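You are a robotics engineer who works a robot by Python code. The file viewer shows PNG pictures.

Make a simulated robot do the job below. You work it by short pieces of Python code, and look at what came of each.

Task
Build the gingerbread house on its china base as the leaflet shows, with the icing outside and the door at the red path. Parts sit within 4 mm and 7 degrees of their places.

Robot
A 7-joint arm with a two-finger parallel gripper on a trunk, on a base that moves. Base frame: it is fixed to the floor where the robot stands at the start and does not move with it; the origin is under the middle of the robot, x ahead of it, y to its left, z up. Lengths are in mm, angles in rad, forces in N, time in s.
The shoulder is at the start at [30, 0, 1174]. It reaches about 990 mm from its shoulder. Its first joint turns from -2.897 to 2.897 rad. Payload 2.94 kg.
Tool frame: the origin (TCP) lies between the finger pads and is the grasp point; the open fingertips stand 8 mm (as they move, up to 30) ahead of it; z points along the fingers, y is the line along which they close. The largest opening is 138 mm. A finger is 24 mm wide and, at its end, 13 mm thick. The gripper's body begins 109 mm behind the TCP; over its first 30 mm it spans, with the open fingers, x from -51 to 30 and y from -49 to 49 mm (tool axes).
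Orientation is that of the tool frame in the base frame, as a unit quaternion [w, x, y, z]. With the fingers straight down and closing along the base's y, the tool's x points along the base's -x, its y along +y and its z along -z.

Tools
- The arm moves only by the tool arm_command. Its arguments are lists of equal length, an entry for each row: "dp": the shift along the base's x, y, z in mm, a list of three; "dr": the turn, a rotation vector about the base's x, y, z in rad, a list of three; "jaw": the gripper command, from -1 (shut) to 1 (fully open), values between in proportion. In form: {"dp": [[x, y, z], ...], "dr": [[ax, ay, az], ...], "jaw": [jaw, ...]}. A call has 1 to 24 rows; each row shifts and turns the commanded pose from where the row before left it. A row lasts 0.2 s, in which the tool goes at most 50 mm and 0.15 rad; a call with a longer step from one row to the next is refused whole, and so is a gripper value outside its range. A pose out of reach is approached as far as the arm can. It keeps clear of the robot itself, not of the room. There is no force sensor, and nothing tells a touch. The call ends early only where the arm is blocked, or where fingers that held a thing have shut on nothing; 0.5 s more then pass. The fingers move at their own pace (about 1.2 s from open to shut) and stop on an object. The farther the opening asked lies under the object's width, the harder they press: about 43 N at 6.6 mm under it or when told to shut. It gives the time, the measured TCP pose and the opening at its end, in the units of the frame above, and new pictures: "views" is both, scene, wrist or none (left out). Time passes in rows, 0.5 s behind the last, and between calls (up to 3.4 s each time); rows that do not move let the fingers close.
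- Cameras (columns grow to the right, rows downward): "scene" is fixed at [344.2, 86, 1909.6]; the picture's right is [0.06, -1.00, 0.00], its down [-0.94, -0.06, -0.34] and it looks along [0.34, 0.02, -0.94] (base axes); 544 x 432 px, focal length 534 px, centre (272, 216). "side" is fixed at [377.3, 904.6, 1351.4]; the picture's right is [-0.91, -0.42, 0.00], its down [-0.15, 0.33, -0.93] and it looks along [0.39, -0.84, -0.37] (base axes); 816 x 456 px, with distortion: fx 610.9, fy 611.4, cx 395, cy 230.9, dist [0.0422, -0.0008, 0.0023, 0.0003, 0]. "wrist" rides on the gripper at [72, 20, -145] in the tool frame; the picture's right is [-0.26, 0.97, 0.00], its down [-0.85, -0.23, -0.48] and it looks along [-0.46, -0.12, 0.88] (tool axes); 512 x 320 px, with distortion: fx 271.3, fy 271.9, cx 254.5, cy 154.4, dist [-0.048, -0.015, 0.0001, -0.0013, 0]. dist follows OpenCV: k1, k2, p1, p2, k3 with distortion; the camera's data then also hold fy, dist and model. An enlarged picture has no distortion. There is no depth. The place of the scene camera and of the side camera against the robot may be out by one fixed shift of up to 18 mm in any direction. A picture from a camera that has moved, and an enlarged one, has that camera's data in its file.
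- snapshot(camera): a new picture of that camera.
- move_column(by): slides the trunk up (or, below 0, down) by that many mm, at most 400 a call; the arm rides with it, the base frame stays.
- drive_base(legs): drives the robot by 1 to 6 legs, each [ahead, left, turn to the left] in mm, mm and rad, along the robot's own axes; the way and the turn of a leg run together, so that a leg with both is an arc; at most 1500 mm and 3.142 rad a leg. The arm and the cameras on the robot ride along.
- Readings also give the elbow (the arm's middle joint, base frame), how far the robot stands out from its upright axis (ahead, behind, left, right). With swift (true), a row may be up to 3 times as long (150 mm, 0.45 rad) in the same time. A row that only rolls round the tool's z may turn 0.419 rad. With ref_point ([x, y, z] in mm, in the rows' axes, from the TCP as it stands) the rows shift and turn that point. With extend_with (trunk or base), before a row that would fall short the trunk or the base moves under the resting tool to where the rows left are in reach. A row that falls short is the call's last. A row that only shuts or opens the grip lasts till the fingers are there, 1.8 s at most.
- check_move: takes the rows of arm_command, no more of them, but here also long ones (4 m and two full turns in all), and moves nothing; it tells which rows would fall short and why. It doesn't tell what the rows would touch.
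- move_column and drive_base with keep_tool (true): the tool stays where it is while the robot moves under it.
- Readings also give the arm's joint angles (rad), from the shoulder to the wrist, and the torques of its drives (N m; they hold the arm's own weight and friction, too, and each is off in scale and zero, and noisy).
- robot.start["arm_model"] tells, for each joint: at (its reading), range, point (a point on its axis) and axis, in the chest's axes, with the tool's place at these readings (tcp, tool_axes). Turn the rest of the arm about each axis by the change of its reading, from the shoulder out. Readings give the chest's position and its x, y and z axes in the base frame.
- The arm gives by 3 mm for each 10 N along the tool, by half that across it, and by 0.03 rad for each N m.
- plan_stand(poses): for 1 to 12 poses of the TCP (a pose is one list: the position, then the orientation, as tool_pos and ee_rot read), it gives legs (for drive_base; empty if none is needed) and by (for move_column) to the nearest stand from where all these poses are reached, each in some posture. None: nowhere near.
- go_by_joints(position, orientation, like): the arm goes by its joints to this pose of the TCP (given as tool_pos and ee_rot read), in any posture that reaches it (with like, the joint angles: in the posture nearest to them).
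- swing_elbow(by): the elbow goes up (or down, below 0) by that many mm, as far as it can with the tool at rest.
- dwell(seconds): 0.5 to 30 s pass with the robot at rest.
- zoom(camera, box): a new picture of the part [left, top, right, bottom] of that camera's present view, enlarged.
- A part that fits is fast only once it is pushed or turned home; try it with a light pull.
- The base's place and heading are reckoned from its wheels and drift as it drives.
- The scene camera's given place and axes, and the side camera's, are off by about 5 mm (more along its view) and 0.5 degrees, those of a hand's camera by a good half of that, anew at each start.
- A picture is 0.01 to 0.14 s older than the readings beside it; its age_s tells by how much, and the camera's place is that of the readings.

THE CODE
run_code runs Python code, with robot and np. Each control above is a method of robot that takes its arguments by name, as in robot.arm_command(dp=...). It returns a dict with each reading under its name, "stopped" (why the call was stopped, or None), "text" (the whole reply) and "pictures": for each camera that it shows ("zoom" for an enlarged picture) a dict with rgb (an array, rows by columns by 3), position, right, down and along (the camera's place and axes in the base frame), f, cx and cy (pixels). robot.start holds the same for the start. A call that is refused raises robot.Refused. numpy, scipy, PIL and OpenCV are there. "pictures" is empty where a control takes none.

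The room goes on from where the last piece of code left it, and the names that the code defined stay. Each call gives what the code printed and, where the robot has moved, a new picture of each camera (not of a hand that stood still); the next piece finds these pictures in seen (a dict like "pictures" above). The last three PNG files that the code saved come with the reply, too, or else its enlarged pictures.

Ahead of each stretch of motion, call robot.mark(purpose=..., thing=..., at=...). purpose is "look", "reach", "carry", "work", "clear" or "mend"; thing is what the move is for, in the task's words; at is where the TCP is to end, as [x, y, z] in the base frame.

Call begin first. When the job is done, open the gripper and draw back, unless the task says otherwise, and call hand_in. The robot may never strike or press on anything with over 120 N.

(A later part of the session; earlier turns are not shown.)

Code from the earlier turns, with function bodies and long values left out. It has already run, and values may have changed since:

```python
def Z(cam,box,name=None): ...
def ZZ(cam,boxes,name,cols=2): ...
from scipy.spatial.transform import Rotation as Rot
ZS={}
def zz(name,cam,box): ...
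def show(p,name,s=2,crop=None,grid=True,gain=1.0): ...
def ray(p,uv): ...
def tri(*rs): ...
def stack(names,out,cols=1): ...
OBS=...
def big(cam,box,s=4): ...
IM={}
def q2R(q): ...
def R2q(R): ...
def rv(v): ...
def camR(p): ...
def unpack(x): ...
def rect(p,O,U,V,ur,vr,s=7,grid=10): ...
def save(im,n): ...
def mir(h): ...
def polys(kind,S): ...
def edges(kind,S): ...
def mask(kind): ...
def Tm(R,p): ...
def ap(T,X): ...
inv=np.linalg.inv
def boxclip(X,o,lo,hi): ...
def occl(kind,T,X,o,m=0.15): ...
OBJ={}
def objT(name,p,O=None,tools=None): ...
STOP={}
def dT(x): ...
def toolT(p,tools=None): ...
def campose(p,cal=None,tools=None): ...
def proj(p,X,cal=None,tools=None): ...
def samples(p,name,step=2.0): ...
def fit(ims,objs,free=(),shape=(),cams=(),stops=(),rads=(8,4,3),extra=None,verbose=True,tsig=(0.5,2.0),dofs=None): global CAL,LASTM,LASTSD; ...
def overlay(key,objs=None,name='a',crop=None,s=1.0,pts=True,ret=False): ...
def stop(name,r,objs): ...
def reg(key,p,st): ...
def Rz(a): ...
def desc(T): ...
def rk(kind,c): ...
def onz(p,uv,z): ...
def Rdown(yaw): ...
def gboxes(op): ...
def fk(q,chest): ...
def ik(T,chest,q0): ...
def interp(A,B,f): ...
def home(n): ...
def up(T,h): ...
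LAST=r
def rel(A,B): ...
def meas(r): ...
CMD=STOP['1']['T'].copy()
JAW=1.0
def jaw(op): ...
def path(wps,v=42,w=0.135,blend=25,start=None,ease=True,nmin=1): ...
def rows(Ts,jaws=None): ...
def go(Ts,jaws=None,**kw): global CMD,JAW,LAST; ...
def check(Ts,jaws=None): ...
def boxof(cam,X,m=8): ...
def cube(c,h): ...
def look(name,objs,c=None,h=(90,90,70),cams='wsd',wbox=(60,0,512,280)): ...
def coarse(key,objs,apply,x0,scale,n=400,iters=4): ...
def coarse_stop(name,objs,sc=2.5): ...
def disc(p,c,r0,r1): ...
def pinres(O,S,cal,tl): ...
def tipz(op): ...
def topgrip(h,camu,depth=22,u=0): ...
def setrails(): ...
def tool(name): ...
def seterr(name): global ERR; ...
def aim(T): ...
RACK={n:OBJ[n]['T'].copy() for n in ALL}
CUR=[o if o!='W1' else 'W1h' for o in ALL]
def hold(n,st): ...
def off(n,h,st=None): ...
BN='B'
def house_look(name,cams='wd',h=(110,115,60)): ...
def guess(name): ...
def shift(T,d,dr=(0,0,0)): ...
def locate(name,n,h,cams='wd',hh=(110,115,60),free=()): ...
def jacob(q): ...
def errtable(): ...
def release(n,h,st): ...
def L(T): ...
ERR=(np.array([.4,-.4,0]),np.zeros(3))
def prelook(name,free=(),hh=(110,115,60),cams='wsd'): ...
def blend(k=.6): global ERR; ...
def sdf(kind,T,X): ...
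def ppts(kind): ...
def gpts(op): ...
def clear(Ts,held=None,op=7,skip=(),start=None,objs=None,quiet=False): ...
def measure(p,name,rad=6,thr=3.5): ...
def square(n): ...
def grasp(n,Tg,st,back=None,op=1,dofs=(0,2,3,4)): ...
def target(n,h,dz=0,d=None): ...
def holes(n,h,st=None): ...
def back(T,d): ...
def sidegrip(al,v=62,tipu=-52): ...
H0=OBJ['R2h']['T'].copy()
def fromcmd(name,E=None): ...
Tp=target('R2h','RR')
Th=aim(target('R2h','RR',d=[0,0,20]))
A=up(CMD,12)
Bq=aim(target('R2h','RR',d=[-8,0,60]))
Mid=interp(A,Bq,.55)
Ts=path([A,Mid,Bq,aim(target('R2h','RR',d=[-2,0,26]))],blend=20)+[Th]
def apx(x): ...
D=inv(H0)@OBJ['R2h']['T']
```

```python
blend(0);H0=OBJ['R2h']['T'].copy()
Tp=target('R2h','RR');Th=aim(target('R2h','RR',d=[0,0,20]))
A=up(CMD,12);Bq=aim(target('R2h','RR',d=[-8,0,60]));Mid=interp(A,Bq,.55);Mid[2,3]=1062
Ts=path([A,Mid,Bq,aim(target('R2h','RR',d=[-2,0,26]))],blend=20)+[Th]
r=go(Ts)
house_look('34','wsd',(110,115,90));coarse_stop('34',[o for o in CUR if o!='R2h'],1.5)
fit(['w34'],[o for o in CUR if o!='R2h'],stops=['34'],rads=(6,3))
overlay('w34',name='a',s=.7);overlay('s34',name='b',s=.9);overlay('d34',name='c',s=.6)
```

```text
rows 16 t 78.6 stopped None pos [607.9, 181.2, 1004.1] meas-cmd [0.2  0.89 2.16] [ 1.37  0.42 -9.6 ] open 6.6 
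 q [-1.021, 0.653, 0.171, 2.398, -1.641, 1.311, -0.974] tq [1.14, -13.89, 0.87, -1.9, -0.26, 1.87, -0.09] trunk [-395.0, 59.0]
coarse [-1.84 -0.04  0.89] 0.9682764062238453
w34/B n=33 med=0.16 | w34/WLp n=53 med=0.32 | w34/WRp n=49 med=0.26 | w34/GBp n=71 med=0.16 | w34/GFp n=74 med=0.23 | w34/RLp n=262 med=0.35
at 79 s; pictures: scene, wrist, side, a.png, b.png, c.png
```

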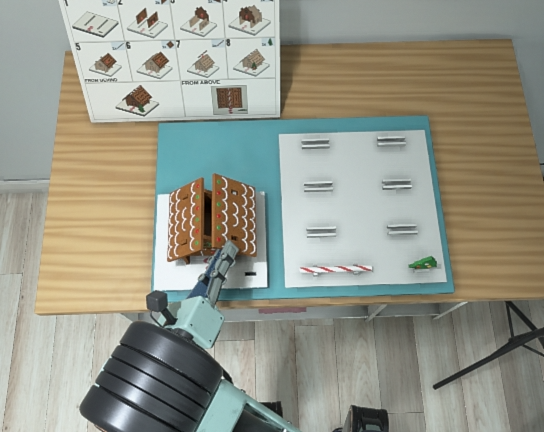

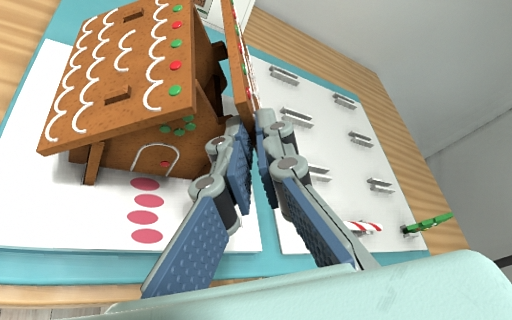

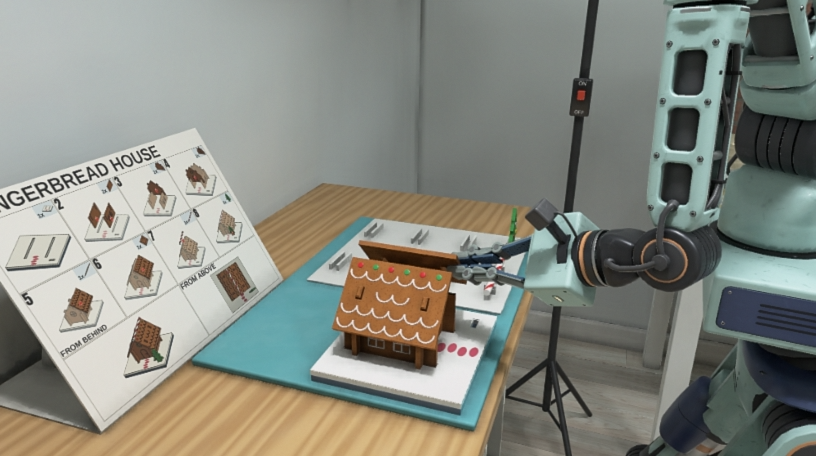

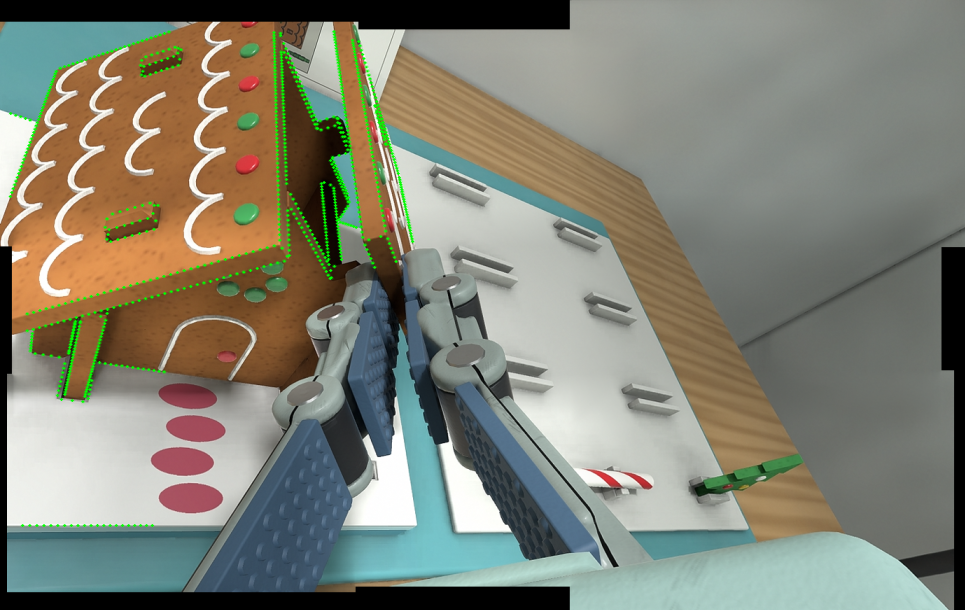

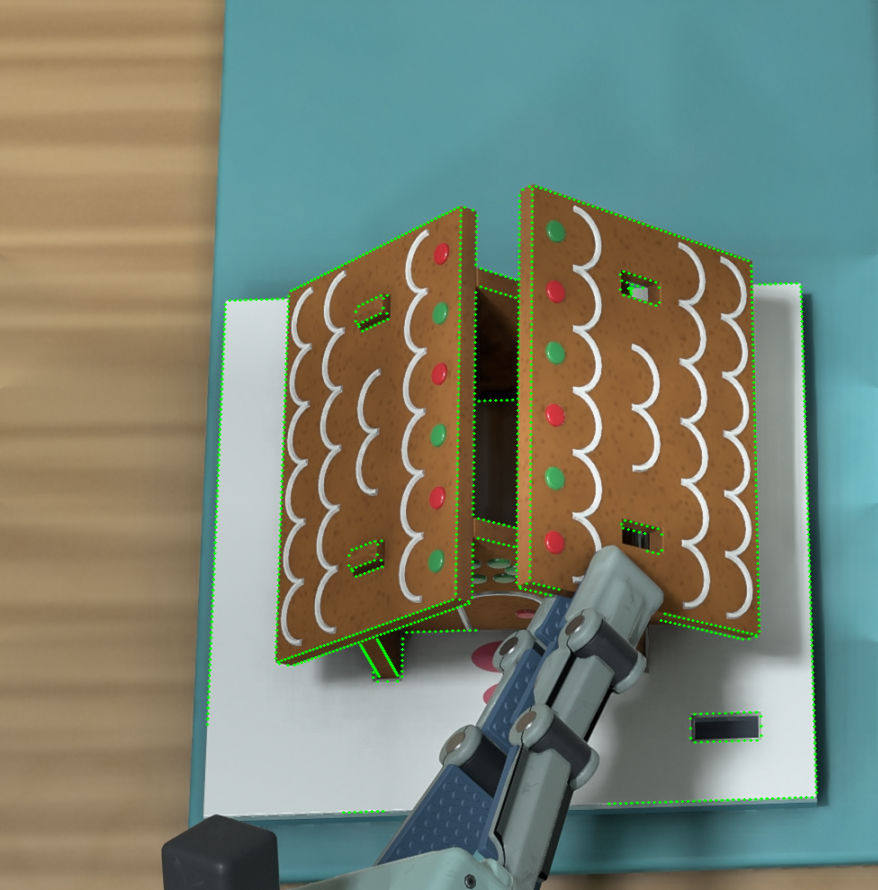

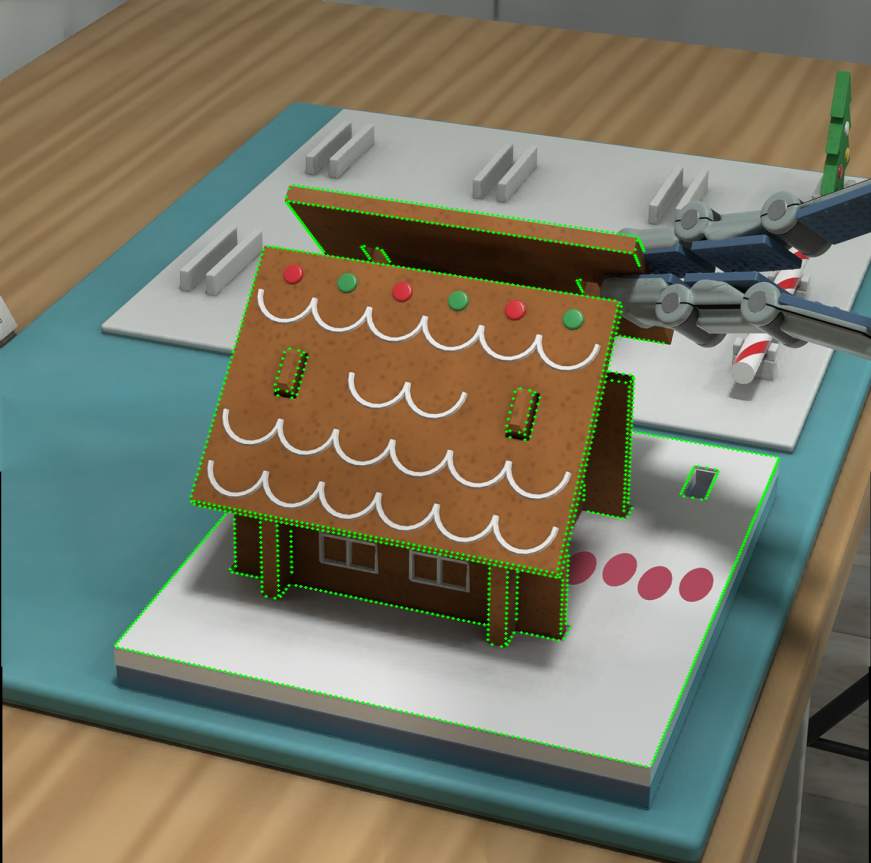

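```python
fit(['w34','s34','d34'],CUR,free=['R2h'],stops=['34'],rads=(5,3));seterr('34');off('R2h','RR','34');holes('R2h','RR','34')
D=inv(H0)@OBJ['R2h']['T'];print(D[:3,3],Rot.from_matrix(D[:3,:3]).as_rotvec()*1e3)
print('tip corners in panel',ap(inv(OBJ['R2h']['T']),[[12,0,28.5],[-12,0,28.5]]))
blend(.8)
Ts=[aim(target('R2h','RR',d=[0,0,d])) for d in(16,12.5,9.5,6.5,3,0)];check(Ts+[back(Ts[-1],40)]);clear([target('R2h','RR',d=[0,0,d]) for d in(16,12.5,9.5,6.5,3,0)],'R2h')
```

```text
w34/B n=33 med=0.14 | w34/WLp n=53 med=0.34 | w34/WRp n=49 med=0.30 | w34/GBp n=71 med=0.26 | w34/GFp n=74 med=0.24 | w34/RLp n=262 med=0.38 | w34/R2h n=146 med=0.24 | s34/B n=231 med=0.11 | s34/WLp n=45 med=0.22 | s34/WRp n=1 med=0.66 | s34/GBp n=37 med=0.36 | s34/GFp n=44 med=0.23 | s34/RLp n=350 med=0.24 | s34/R2h n=347 med=0.17 | d34/B n=274 med=0.10 | d34/WLp n=38 med=0.14 | d34/WRp n=65 med=0.18 | d34/GBp n=62 med=0.13 | d34/GFp n=64 med=0.15 | d34/RLp n=372 med=0.28 | d34/R2h n=211 med=0.33
true-cmd [-0.09 -0.41  0.87] [-1.44 -1.21 -5.35]
R2h off its place (base axes) [ -0.73 -15.99  15.2 ] mrad [-3.07 -2.37 -3.  ]
GFp hole minus tab (u, up-slope, normal) [-0.12 -1.16 21.44]
GBp hole minus tab (u, up-slope, normal) [ 0.23 -1.26 21.55]
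[ 0.45 -0.35  0.08] [-1.52 -1.37  0.45]
tip corners in panel [[-52.15  72.52   0.16]
 [-64.2   51.76   0.23]]
7 every row is in reach
[607, 184, 1000] g5GFp p6.1GBp low66
[607, 187, 998] g4GFp p2.7GBp low63
[607, 189, 995] g4GFp p0.5GFp low61
[607, 191, 993] g4GFp p0.5GFp low59
[607, 193, 991] g4GFp p0.5GFp low56
[606, 196, 989] g4GFp p-0.1GBp low54
at 79 s; pictures: scene, wrist, side
```

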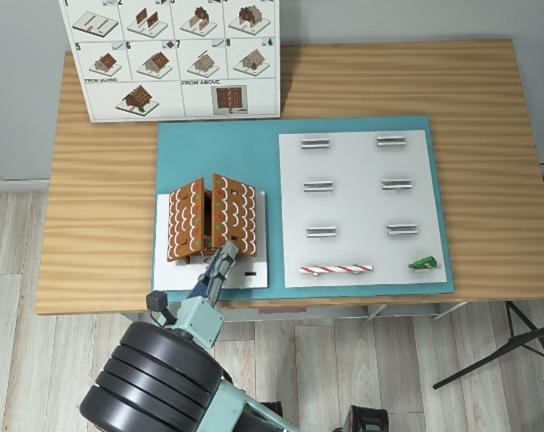

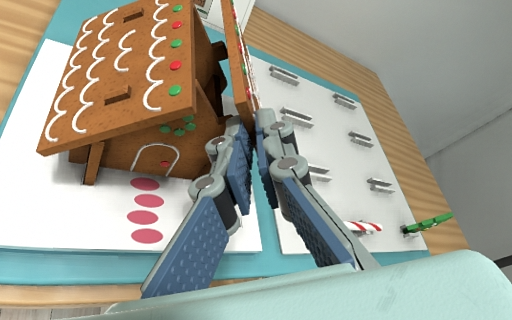

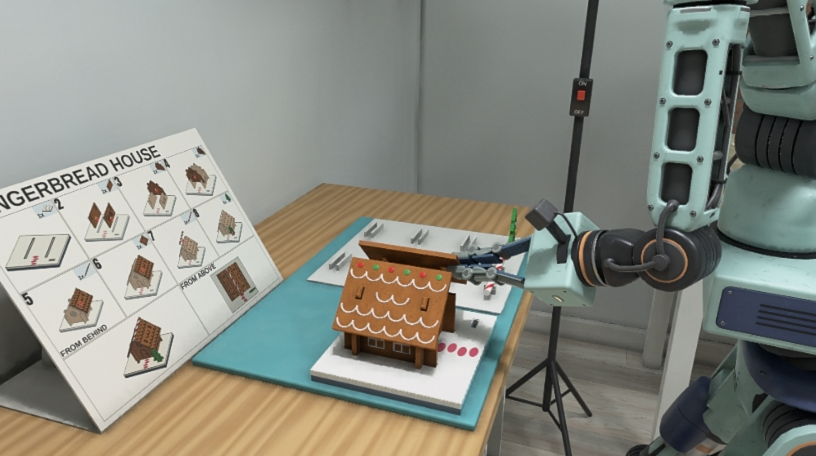

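```python
def locate2(name,n,h):
    house_look(name,'wsd',(110,115,90));coarse_stop(name,[o for o in CUR if o!=n],1.5)
    fit(['w'+name],[o for o in CUR if o!=n],stops=[name],rads=(6,3),verbose=False)
    fit([c+name for c in 'wsd'],CUR,free=[n],stops=[name],rads=(5,3));seterr(name);off(n,h,name);return holes(n,h,name)
r=go([aim(target('R2h','RR',d=[0,0,d])) for d in(17,13.5,11,8)])
o=locate2('35','R2h','RR')
if o[2]<9.6 and abs(o[0])<1.2 and abs(o[1])<1.2:
    blend(.8);r=go([aim(target('R2h','RR',d=[0,-.2,d])) for d in(5,2.2,0.1)])
    o=locate2('36','R2h','RR');overlay('s36',name='b',s=.8,objs=[])
else: overlay('s35',name='b',s=.8)
```

```text
rows 4 t 79.6 stopped None pos [606.3, 191.0, 992.3] meas-cmd [-0.55  0.98 -1.23] [-4.22 -2.49 -3.33] open 6.6 
 q [-1.031, 0.689, 0.175, 2.367, -1.641, 1.316, -0.969] tq [0.68, -13.92, 0.87, -2.1, -0.07, 1.87, -0.17] trunk [-395.0, 59.0]
coarse [0.24 1.27 0.99] 0.7542780745120835
w35/B n=32 med=0.50 | w35/WLp n=55 med=0.18 | w35/GBp n=19 med=0.45 | w35/GFp n=65 med=0.62 | w35/RLp n=279 med=0.68 | w35/R2h n=143 med=0.37 | s35/B n=245 med=0.08 | s35/WLp n=45 med=0.26 | s35/WRp n=16 med=0.22 | s35/GBp n=28 med=0.48 | s35/GFp n=38 med=0.41 | s35/RLp n=348 med=0.29 | s35/R2h n=337 med=0.23 | d35/B n=275 med=0.10 | d35/WLp n=38 med=0.15 | d35/WRp n=65 med=0.15 | d35/GBp n=62 med=0.14 | d35/GFp n=65 med=0.15 | d35/RLp n=372 med=0.36 | d35/R2h n=167 med=0.27
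true-cmd [ 0.3  -0.06 -0.27] [-3.42 -2.61 -1.66]
R2h off its place (base axes) [ 0.01 -5.55  6.06] mrad [-5.41 -2.52  3.96]
GFp hole minus tab (u, up-slope, normal) [ 0.24 -0.45  7.69]
GBp hole minus tab (u, up-slope, normal) [ 0.58 -0.1   7.37]
rows 3 t 80.5 stopped None pos [604.7, 195.8, 987.7] meas-cmd [-1.42  0.56 -0.75] [ 3.97  0.69 -6.8 ] open 6.6 
 q [-1.035, 0.703, 0.18, 2.346, -1.627, 1.318, -0.969] tq [0.89, -13.91, 1.04, -2.22, -0.16, 1.96, -0.17] trunk [-395.0, 59.0]
coarse [1.25 1.16 0.86] 0.7170217372111234
w36/B n=42 med=0.32 | w36/WLp n=56 med=0.12 | w36/GBp n=18 med=0.50 | w36/GFp n=42 med=0.45 | w36/RLp n=293 med=0.64 | w36/R2h n=134 med=0.31 | s36/B n=255 med=0.09 | s36/WLp n=45 med=0.24 | s36/WRp n=29 med=0.13 | s36/GBp n=35 med=0.48 | s36/GFp n=45 med=0.44 | s36/RLp n=337 med=0.30 | s36/R2h n=316 med=0.24 | d36/B n=273 med=0.09 | d36/WLp n=38 med=0.14 | d36/WRp n=56 med=0.14 | d36/GBp n=61 med=0.15 | d36/GFp n=63 med=0.14 | d36/RLp n=372 med=0.36 | d36/R2h n=86 med=0.46
true-cmd [-0.21  0.15  0.74] [ 1.82 -1.46 -6.02]
R2h off its place (base axes) [-1.05 -0.44  1.07] mrad [ 3.5   0.36 -5.29]
GFp hole minus tab (u, up-slope, normal) [-0.33  0.09  0.83]
GBp hole minus tab (u, up-slope, normal) [ 0.02 -0.33  0.91]
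at 81 s; pictures: scene, wrist, side, b.png
```

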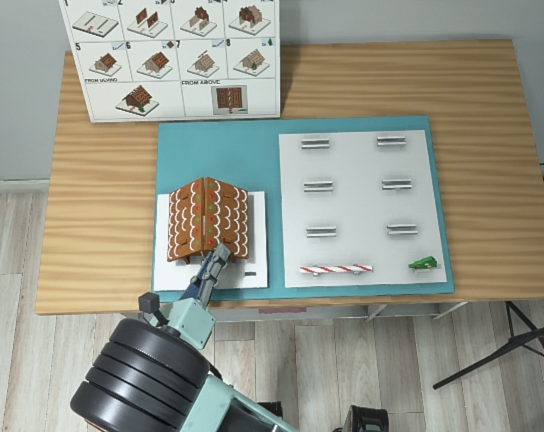

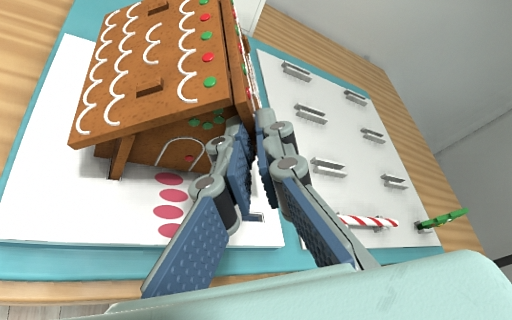

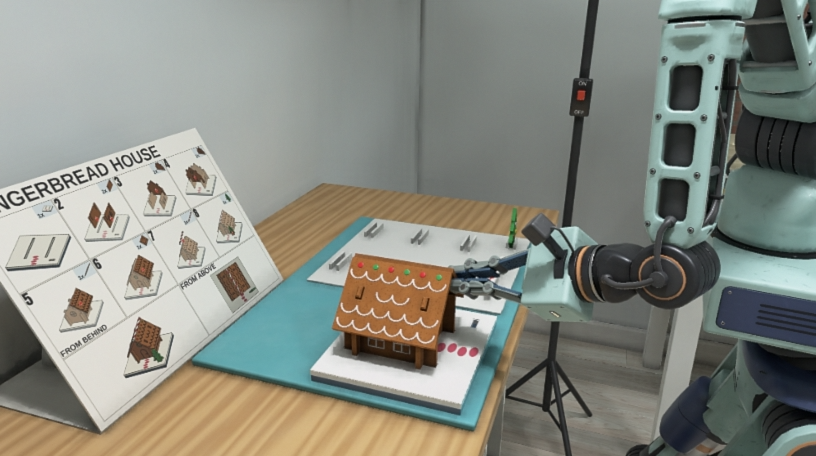

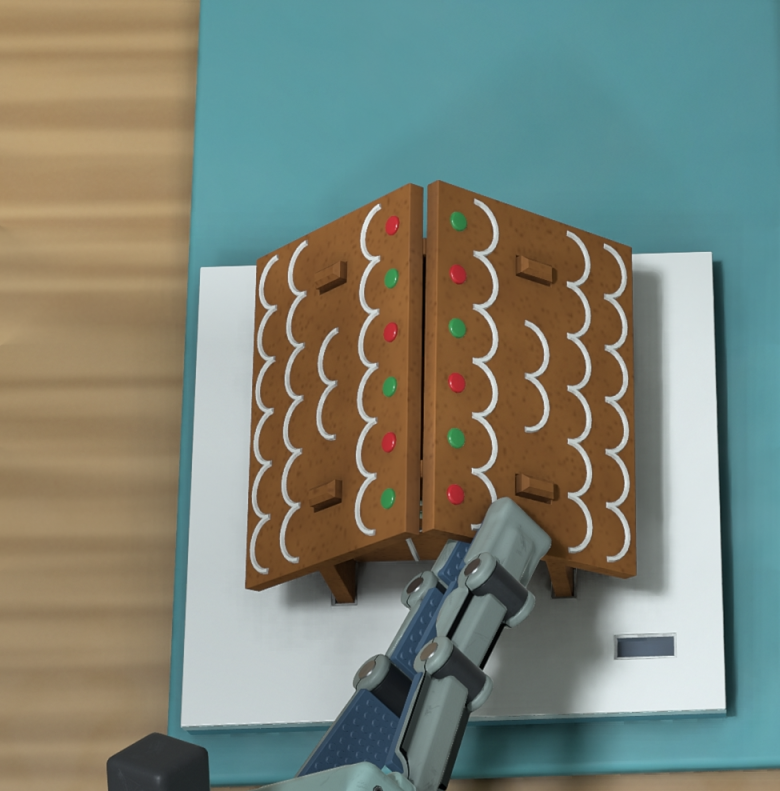

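```python
Rn=(OBJ[BN]['T']@home('RR'))[:3,:3]
def mv(T,d): T=T.copy();T[:3,3]+=Rn@np.array(d,float);return T
T1=mv(CMD,[0,0,-.6]);Ts=[T1,T1,mv(T1,[-14,3,0]),mv(T1,[-38,8,0])];check(Ts);clear(Ts,op=28,objs=[o for o in CUR if o!='R2h'])
cl,_=tri(*[(campose(ZS[n])[0],(lambda d:d/np.linalg.norm(d))(campose(ZS[n])[1]@[(u-ZS[n]['cx'])/ZS[n]['f'],(v-ZS[n]['cy'])/ZS[n]['f'],1])) for n,u,v in OBS['C_l']]);print(cl,_)
Uc=RACK['W1'][:3,0];Nc=RACK['W1'][:3,2];cc=cl+Uc*69.6;print(cc)
ims=[]
for k in('s0','w1','w20','w13','d0'):
    o,_=campose(IM[k]);v=np.cross(o-cc,Uc);v/=np.linalg.norm(v);ims.append(rect(IM[k],cc,Uc,v,(-75,75),(-10,10),7,5));print(k,v)
save(np.vstack(ims),'a')
T=toolT(IM['d3']);T2=toolT(IM['d21'])
save(np.hstack([rect(IM['d3'],ap(T,[-12,0,0]),T[:3,1],-T[:3,2],(-25,25),(-35,20),8,5),rect(IM['d21'],ap(T2,[-12,0,0]),T2[:3,1],-T2[:3,2],(-25,25),(-35,20),8,5),rect(IM['w3'],ap(T,[12,0,0]),T[:3,1],-T[:3,2],(-25,25),(-35,20),8,5)]),'b')
```

```text
4 every row is in reach
[606, 196, 988] g4GFp
[606, 196, 988] g4GFp
[592, 197, 990] g8GFp
[568, 198, 994] g23RLp
[618.67  41.22 893.62] [np.float64(0.1430859589972841), np.float64(0.14308595899734544)]
[624.75 -28.11 893.61]
s0 [0.97 0.08 0.24]
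w1 [0.99 0.09 0.13]
w20 [ 0.84  0.07 -0.55]
w13 [ 0.81  0.07 -0.58]
d0 [0.94 0.08 0.33]
at 81 s; pictures: scene, wrist, side, a.png, b.png
```

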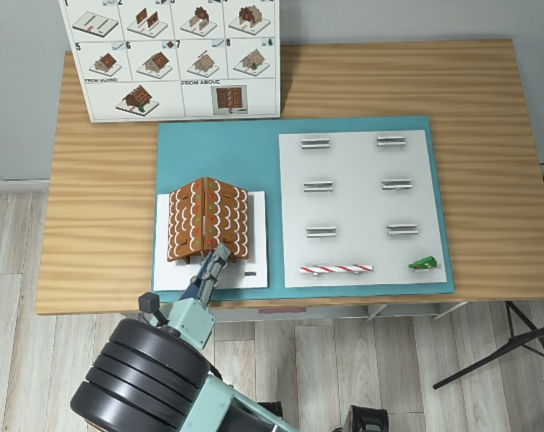

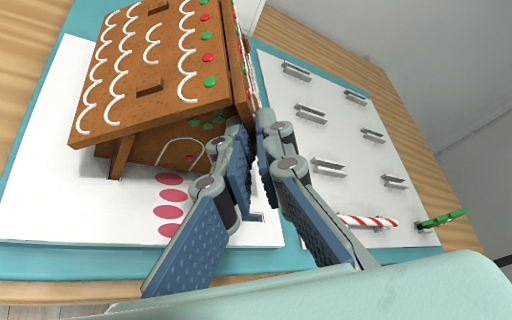

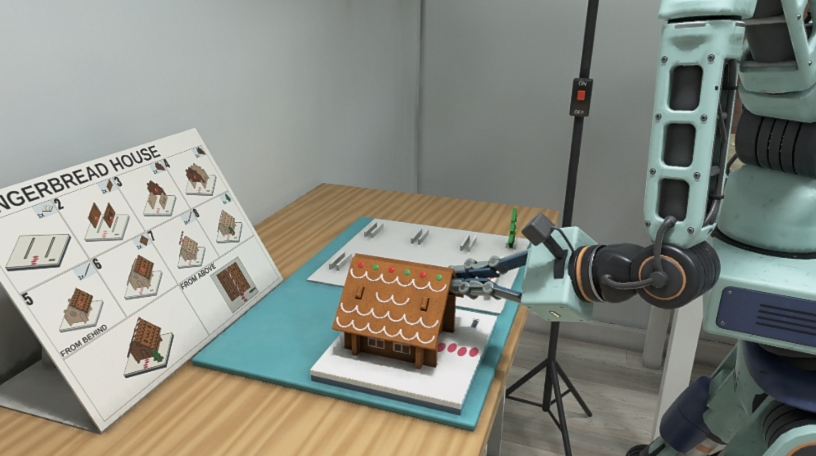

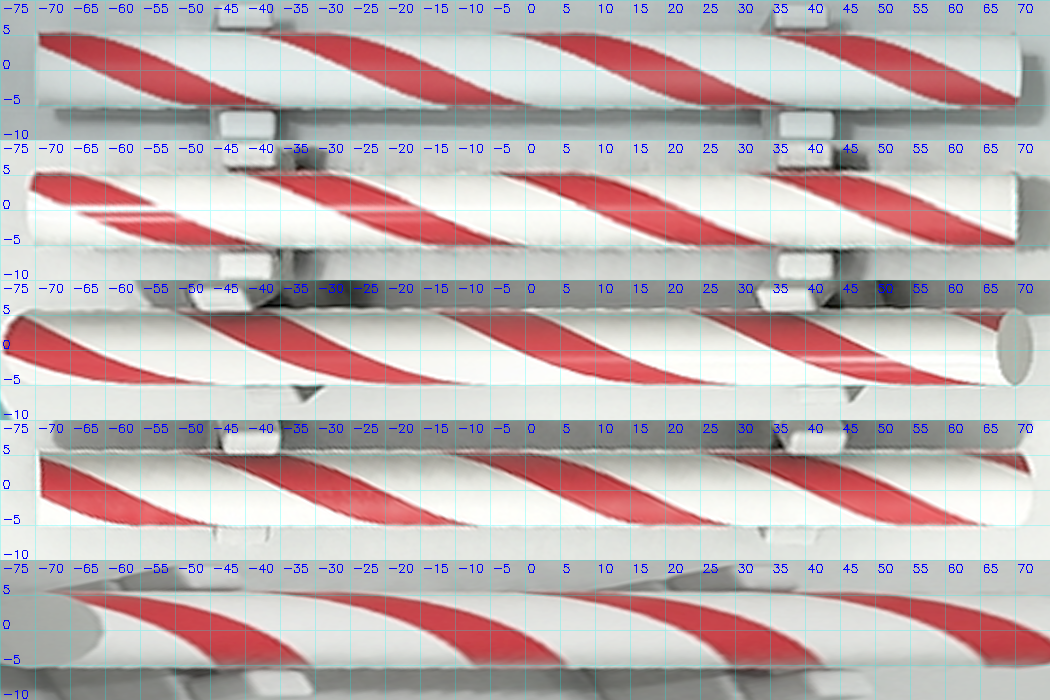

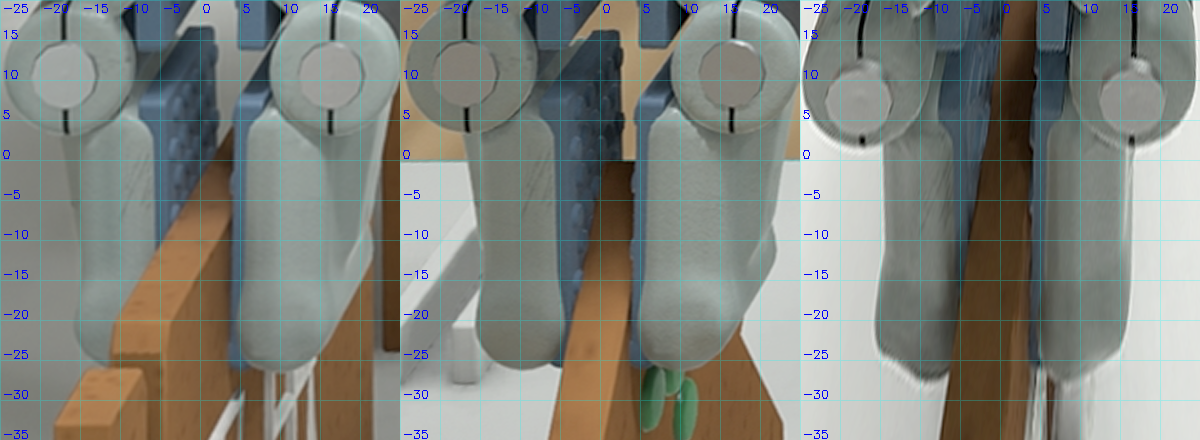

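```python
robot.mark(purpose='clear',thing='second roof panel',at=L(Ts[-1]))
r=go(Ts,[JAW]+[jaw(28)]*3)
release('R2h','RR','36');blend(0)
cc=cc+Uc*.4-Nc*.2;TC=Tm(RACK['W1'][:3,:3],cc)
Tg=TC@topgrip(0,-1,6.5)
Bq=aim(up(Tg,45));Mid=interp(CMD,Bq,.45);Mid[:3,3]=(575,100,995)
Ts=path([Mid,Bq,aim(up(Tg,20))],blend=16);c=check(Ts);clear(Ts,op=28)
```

```text
rows 4 t 82.0 stopped None pos [568.8, 198.6, 995.5] meas-cmd [1.07 0.61 1.82] [ 3.47 -0.27 -4.59] open 28.0 
 q [-1.096, 0.682, 0.234, 2.379, -1.531, 1.358, -0.946] tq [0.71, -12.44, 0.72, -1.96, -0.06, 1.68, -0.17] trunk [-395.0, 59.0]
14 would fall short: row 3, 4, 5, 6, 7, 8, 9, 10, 11, 12, 13 (row 3: joint 4 at its end (1 is at the shoulder); short by 14.0 mm and 0.087 rad; another posture of the arm reaches the last pose; with extend_with the robot looks for a place from which the rows are in reach)
[568, 188, 994] g23RRp
[570, 171, 994] g23RRp
[571, 154, 994] g26RRp
[572, 136, 995] g30RRp
[574, 119, 995] g37RRp
[575, 102, 995] g45RRp
[581, 83, 990] g54RRp
[589, 64, 985] g62RRp
[596, 46, 980] g63B
[603, 27, 975] g61tray
[610, 8, 970] g58tray
[617, -11, 965] g56tray
[624, -29, 953] g46tray
[625, -29, 935] g29tray
at 82 s; pictures: scene, wrist, side
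```

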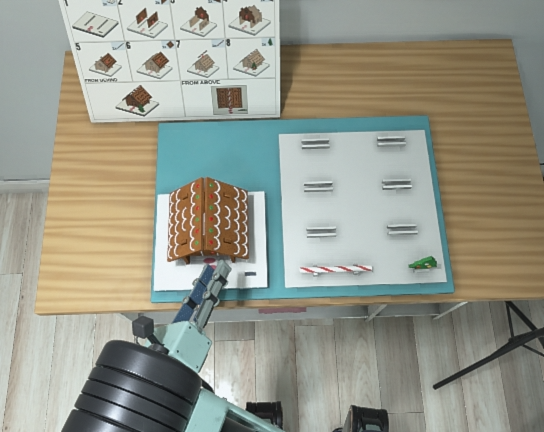

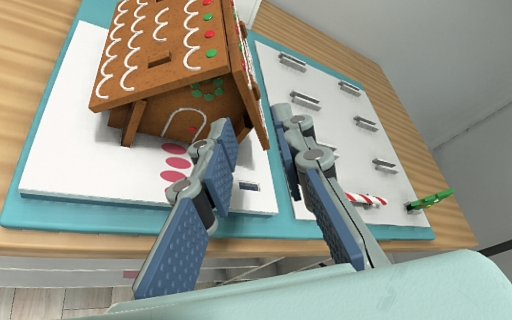

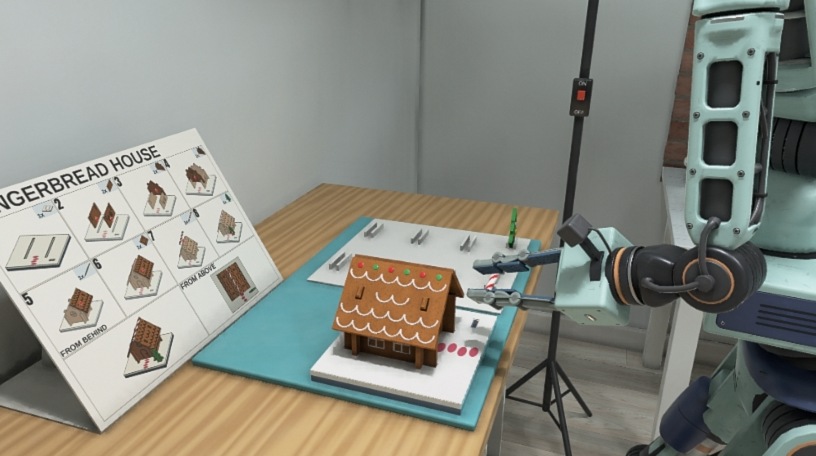

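```python
M1=interp(CMD,Bq,.5);M1[:3,3]=(578,160,1000);M1[:3,:3]=rv([-.1,.08,0])@M1[:3,:3]
M2=interp(CMD,Bq,.78);M2[:3,3]=(598,85,988)
Ts=path([M1,M2,Bq,aim(up(Tg,20))],blend=16);c=check(Ts);clear(Ts,op=28)
q=np.array(LAST['joint angles'])
for T in Ts: q,e_=ik(T,[217.5,-30.7,1174],q);print(q,round(e_,1),fk(q,[217.5,-30.7,1174])[1][[3,5]].round().tolist())
```

```text
14 would fall short: row 11, 12, 13 (row 11: joint 7 at its end (1 is at the shoulder); short by 34.0 mm and 0.105 rad; another posture of the arm reaches the last pose; with extend_with the robot looks for a place from which the rows are in reach)
[569, 195, 994] g23RRp
[570, 189, 995] g21RRp
[572, 184, 996] g21RRp
[573, 178, 997] g20RRp
[575, 172, 998] g20RRp
[576, 167, 999] g20RRp
[578, 160, 1000] g21RRp
[584, 138, 996] g24RRp
[591, 112, 992] g32RRp
[598, 84, 988] g43RRp
[607, 46, 979] g61RRp
[616, 7, 969] g60tray
[624, -28, 953] g47tray
[625, -29, 935] g29tray
[-1.22  0.62  0.09  2.42 -1.53  1.21 -1.01] 0.0 [[327.0, 192.0, 1448.0], [329.0, 264.0, 1103.0]]
[-1.22  0.52  0.03  2.48 -1.57  1.07 -1.12] 0.0 [[318.0, 166.0, 1469.0], [339.0, 246.0, 1127.0]]
[-1.18  0.43  0.01  2.52 -1.61  0.95 -1.27] 0.0 [[316.0, 137.0, 1487.0], [353.0, 230.0, 1150.0]]
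[-1.12  0.34 -0.    2.54 -1.62  0.83 -1.44] 0.0 [[314.0, 106.0, 1502.0], [369.0, 216.0, 1172.0]]
[-1.04  0.26 -0.01  2.55 -1.58  0.7  -1.66] 0.0 [[312.0, 78.0, 1513.0], [388.0, 203.0, 1193.0]]
[-0.95  0.2  -0.01  2.53 -1.48  0.59 -1.94] 0.0 [[309.0, 55.0, 1520.0], [409.0, 193.0, 1212.0]]
[-0.86  0.16 -0.01  2.5  -1.29  0.49 -2.29] 0.0 [[307.0, 39.0, 1524.0], [433.0, 183.0, 1229.0]]
[-0.71  0.12 -0.01  2.51 -1.12  0.37 -2.68] 0.0 [[307.0, 20.0, 1527.0], [461.0, 149.0, 1239.0]]
[ 0.4   0.19  0.97  2.49 -1.05  0.4  -3.  ] 0.1 [[337.0, -38.0, 1524.0], [491.0, 111.0, 1245.0]]
[ 0.92  0.96  1.62  2.45 -1.43  1.09 -3.  ] 0.0 [[454.0, -244.0, 1381.0], [524.0, 75.0, 1249.0]]
[ 0.89  1.41  1.74  2.45 -1.57  1.57 -3.  ] 38.6 [[498.0, -284.0, 1239.0], [528.0, 67.0, 1239.0]]
[ 0.88  1.45  1.72  2.46 -1.57  1.65 -3.  ] 81.0 [[500.0, -285.0, 1222.0], [529.0, 65.0, 1228.0]]
[-0.38  0.38 -0.42  2.21 -2.86 -0.59 -1.9 ] 0.0 [[404.0, 17.0, 1497.0], [623.0, -28.0, 1225.0]]
[-0.32  0.42 -0.36  2.21 -2.86 -0.55 -1.91] 0.0 [[419.0, 13.0, 1489.0], [625.0, -30.0, 1207.0]]
at 82 s; pictures: scene, wrist, side
```

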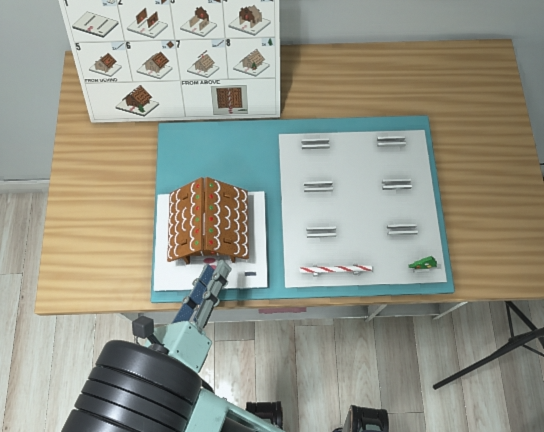

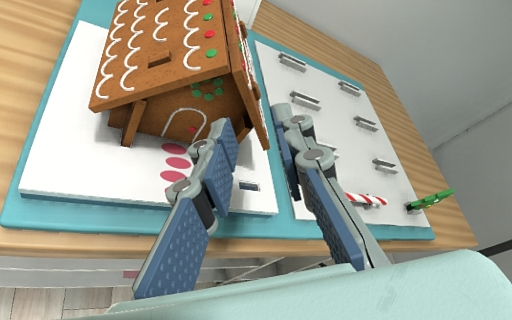

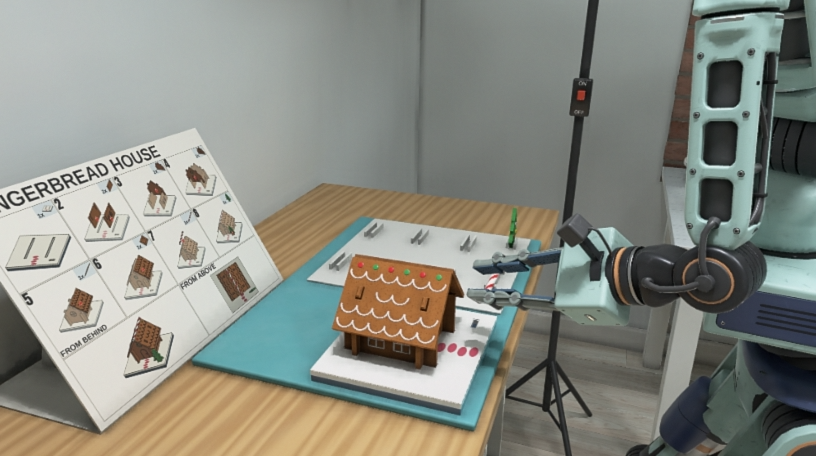

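```python
Tg=TC@topgrip(0,1,6.5);Bq=aim(up(Tg,45));CH=[217.5,-30.7,1174]
q0=np.array(LAST['joint angles']);q1,e_=ik(Bq,CH,np.array([0,.35,0,2.2,0,.6,-1.6]));print(q1,e_)
W=[fk(q0+(q1-q0)*f,CH)[0] for f in(.2,.4,.6,.8)];print([L(T) for T in W])
Ts=path(W+[Bq,aim(up(Tg,20))],blend=16);c=check(Ts);clear(Ts,op=28)
```

```text
[ 0.    0.34  0.01  2.2  -0.    0.6  -1.66] 0.0001151771104618571
[[573.0, 86.2, 977.1], [546.3, 21.8, 956.5], [532.4, 3.6, 940.6], [559.5, 0.5, 939.1]]
20 every row is in reach
[568, 182, 991] g22RRp
[570, 154, 987] g22RRp
[571, 126, 983] g22RRp
[572, 98, 979] g32RRp
[569, 76, 974] g47RRp
[562, 59, 968] g50tray
[555, 42, 963] g45tray
[548, 25, 957] g39tray
[543, 18, 953] g34tray
[539, 13, 949] g30tray
[536, 8, 944] g26tray
[534, 4, 941] g23tray
[541, 3, 940] g23tray
[549, 2, 940] g23tray
[556, 1, 939] g24tray
[570, -4, 942] g26tray
[588, -12, 948] g31tray
[606, -21, 954] g39tray
[624, -29, 953] g46tray
[625, -29, 935] g29tray
at 82 s; pictures: scene, wrist, side
```

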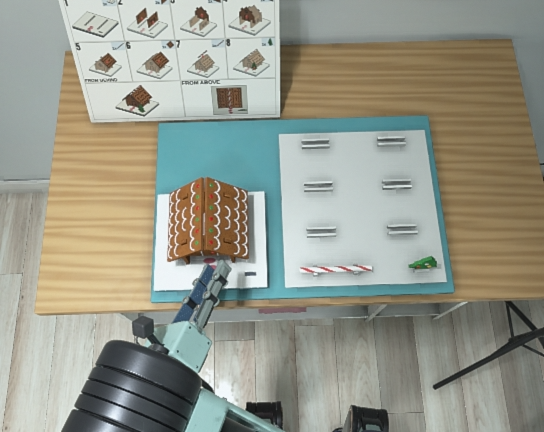

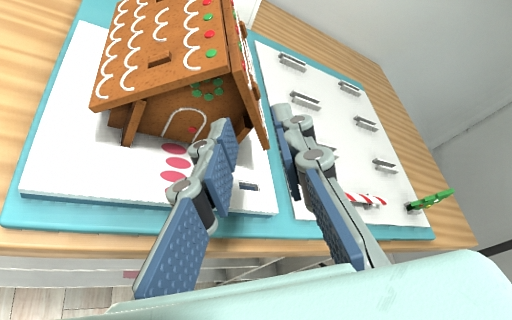

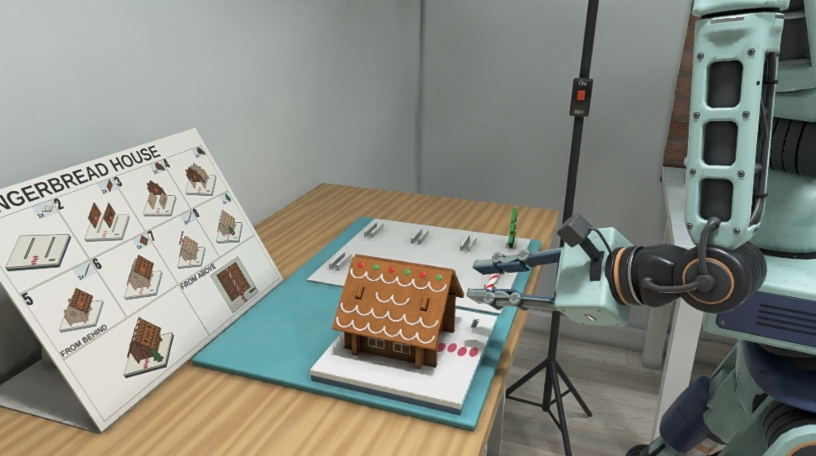

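```python
for T,p in zip(W,[(572,100,988),(586,45,980),(600,12,973),(613,-10,966)]): T[:3,3]=p
Ts=path(W+[Bq,aim(up(Tg,20))],blend=16);c=check(Ts);clear(Ts,op=28)
assert 'every row is in reach' in c['text']
robot.mark(purpose='reach',thing='candy stick for the ridge',at=L(Tg))
r=go(Ts)
PL=['WLp','WRp','GBp','GFp','RLp','RRp']
house_look('37','wsd',(110,115,85))
fit(['s37','d37'],CUR,free=['RLp','RRp'],rads=(5,3));[off(n,n[:-1]) for n in PL];holes('RRp','RR')
fit(['w37'],CUR,stops=['37'],rads=(8,5,3));seterr('37')
overlay('w37',name='a',s=.6)
def candyview(keys,c,U,name):
    ims=[]
    for k in keys:
        o,_=campose(IM[k]);v=np.cross(o-c,U);v/=np.linalg.norm(v);ims.append(rect(IM[k],c,U,v,(-80,80),(-12,12),6,5));print(k,v)
    save(np.vstack(ims),name)
candyview(['w37'],cc,Uc,'b')
```

```text
20 every row is in reach
[568, 184, 993] g22RRp
[569, 160, 991] g22RRp
[570, 135, 990] g22RRp
[572, 110, 989] g31RRp
[574, 91, 987] g45RRp
[578, 77, 985] g50RRp
[582, 62, 982] g51RRp
[585, 48, 980] g54RRp
[589, 37, 978] g60tray
[593, 28, 976] g58tray
[597, 19, 975] g56tray
[601, 11, 973] g55tray
[604, 5, 971] g54tray
[608, -1, 969] g53tray
[611, -7, 967] g52tray
[615, -13, 965] g52tray
[618, -18, 963] g52tray
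[621, -24, 962] g53tray
[625, -29, 954] g47tray
[625, -29, 935] g29tray
rows 20 t 86.5 stopped None pos [623.8, -28.1, 935.2] meas-cmd [-0.89  1.39  0.09] [ 1.34  1.18 -4.15] open 28.0 
 q [0.11, 0.405, 0.131, 2.215, -0.101, 0.531, -1.559] tq [0.35, -12.33, 1.2, -5.03, -0.05, -0.05, -0.18] trunk [-395.0, 59.0]
s37/B n=331 med=0.09 | s37/WLp n=45 med=0.26 | s37/WRp n=41 med=0.15 | s37/GBp n=38 med=0.51 | s37/GFp n=50 med=0.50 | s37/RLp n=294 med=0.22 | s37/RRp n=294 med=0.22 | d37/B n=285 med=0.09 | d37/WLp n=39 med=0.13 | d37/WRp n=65 med=0.24 | d37/GBp n=61 med=0.20 | d37/GFp n=63 med=0.20 | d37/RLp n=370 med=0.28 | d37/RRp n=170 med=0.21
WLp off its place (base axes) [-0.3  -0.17 -0.74] mrad [ 1.19 -3.09  5.08]
WRp off its place (base axes) [-0.31  0.29  0.23] mrad [-2.43 -1.2   0.99]
GBp off its place (base axes) [-0.82  0.02  0.76] mrad [-0.62 -0.39  0.44]
GFp off its place (base axes) [-0.32  0.42  0.68] mrad [ 2.85 -1.97 -0.29]
RLp off its place (base axes) [-1.09  0.61  0.42] mrad [ 3.49  0.03 -0.06]
RRp off its place (base axes) [-0.84 -0.54  0.16] mrad [ 1.78  0.03 -0.72]
GFp hole minus tab (u, up-slope, normal) [-0.32 -0.79  0.3 ]
GBp hole minus tab (u, up-slope, normal) [ 0.03 -0.9   0.11]
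Traceback (most recent call last):
  File "code62", line 10, in <module>
    fit(['w37'],CUR,stops=['37'],rads=(8,5,3));seterr('37')
    ~~~^^^^^^^^^^^^^^^^^^^^^^^^^^^^^^^^^^^^^^^
ValueError: need at least one array to concatenate
at 86 s; pictures: scene, wrist, side, 866_zoom.png, 867_zoom.png, 868_zoom.png
```

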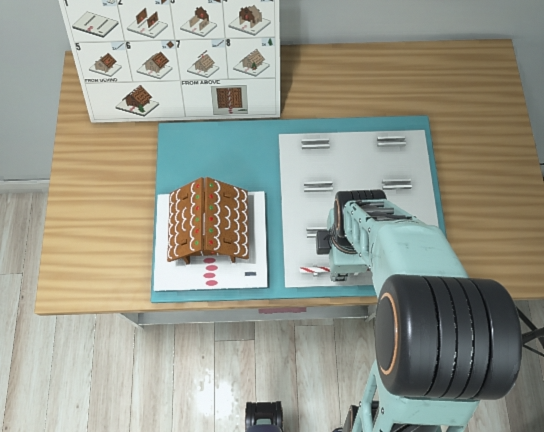

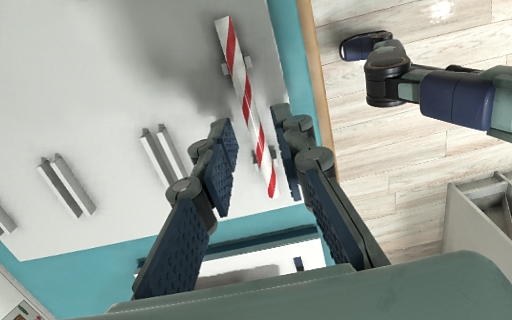

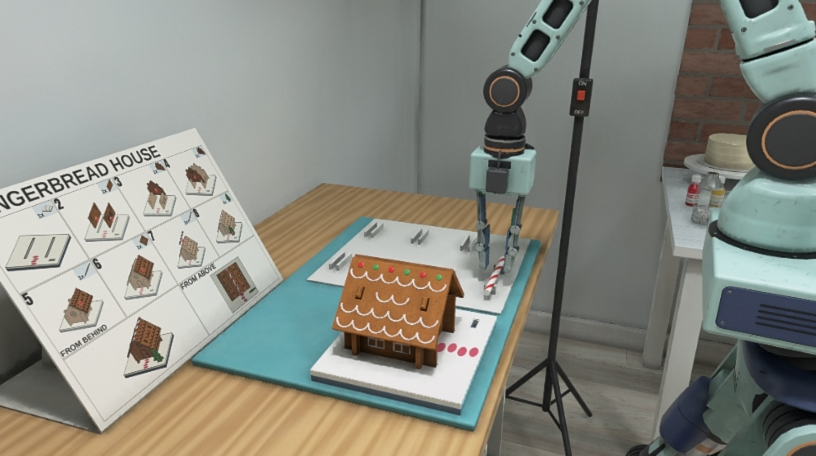

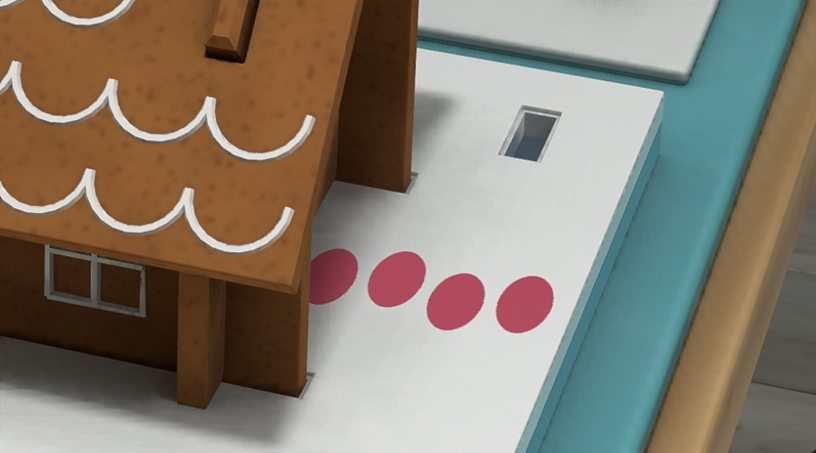

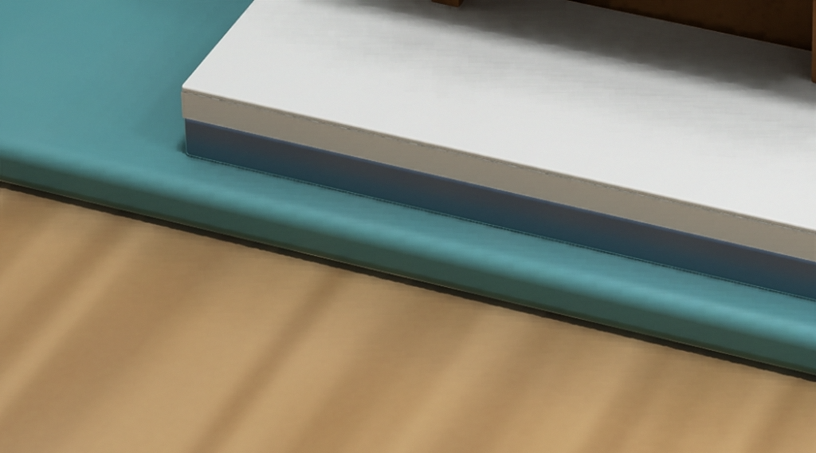

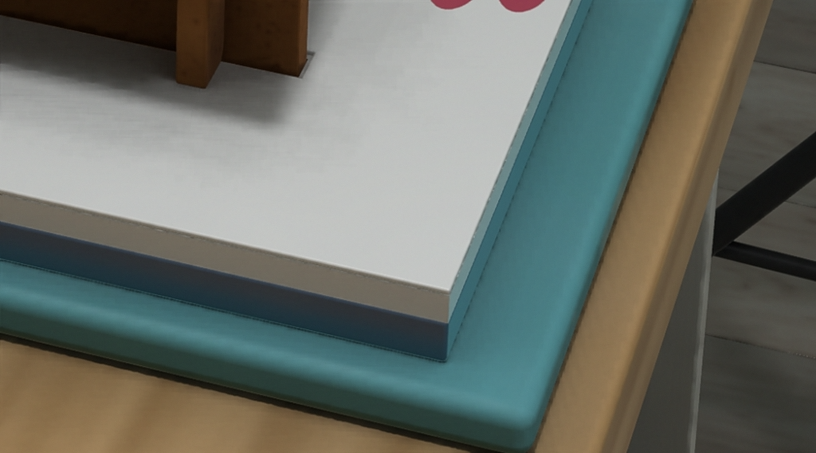

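```python
def candyview(keys,c,U,name):
    ims=[]
    for k in keys:
        o,_=campose(IM[k]);v=np.cross(o-c,U);v/=np.linalg.norm(v);ims.append(rect(IM[k],c,U,v,(-80,80),(-12,12),6,5));print(k,v)
    save(np.vstack(ims),name)
candyview(['w37'],cc,Uc,'b')
reg('e37',big('side',boxof('side',cube(cc+[0,0,30],(40,40,55))),6),'37')
T=tool('37');save(rect(IM['e37'],ap(T,[-13.5,0,0]),T[:3,1],-T[:3,2],(-40,40),(-50,60),7,5),'a')
```

```text
w37 [0.99 0.09 0.11]
at 86 s; pictures: b.png, a.png
```

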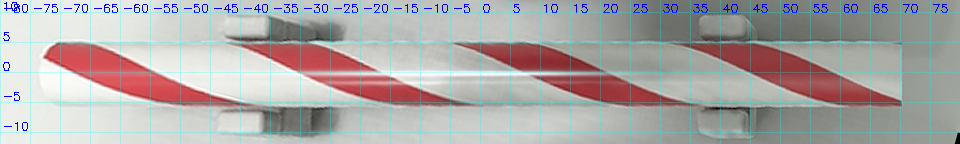

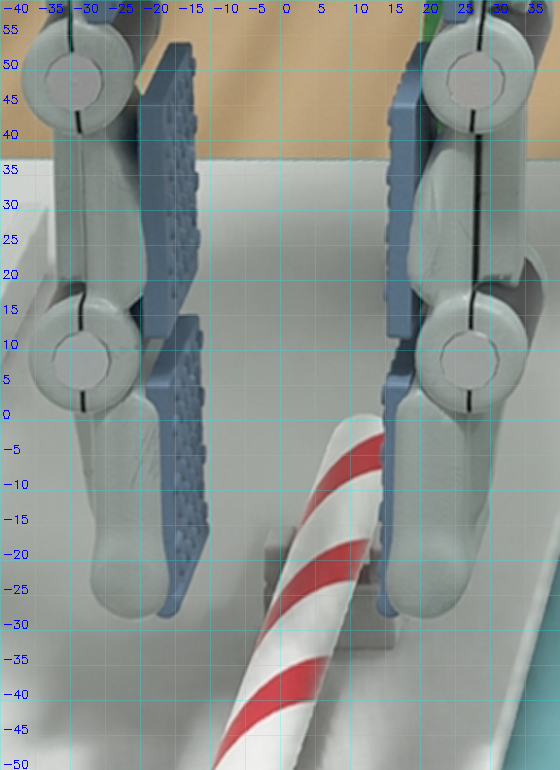

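```python
ERR=(np.array([-.2,1.5,0.]),np.array([1,1,-3.])*1e-3)
Ts=[aim(up(Tg,9)),aim(up(Tg,2)),aim(Tg)]
r=go(Ts+[Ts[-1]],[JAW]*3+[jaw(6)])
look('38',CUR,c=cc+[0,0,25],h=(35,80,45),cams='wd')
candyview(['w38'],cc,Uc,'b')
T=tool('38');print('candy in tool',ap(inv(T),cc))
save(np.hstack([rect(IM['d38'],ap(T,[-12,0,0]),T[:3,1],-T[:3,2],(-30,30),(-40,25),8,5),rect(IM['w38'],ap(T,[12,0,0]),T[:3,1],-T[:3,2],(-30,30),(-40,25),8,5)]),'a')
```

```text
rows 4 t 88.5 stopped None pos [625.6, -29.1, 916.1] meas-cmd [0.41 0.89 0.49] [ 2.34  2.18 -4.15] open 10.8 
 q [0.103, 0.457, 0.12, 2.21, -0.115, 0.483, -1.546] tq [0.64, -12.37, 1.39, -5.03, -0.02, -0.07, -0.12] trunk [-395.0, 59.0]
w38 [0.99 0.09 0.11]
candy in tool [-0.79  0.49 22.48]
at 88 s; pictures: scene, wrist, side, b.png, a.png
```

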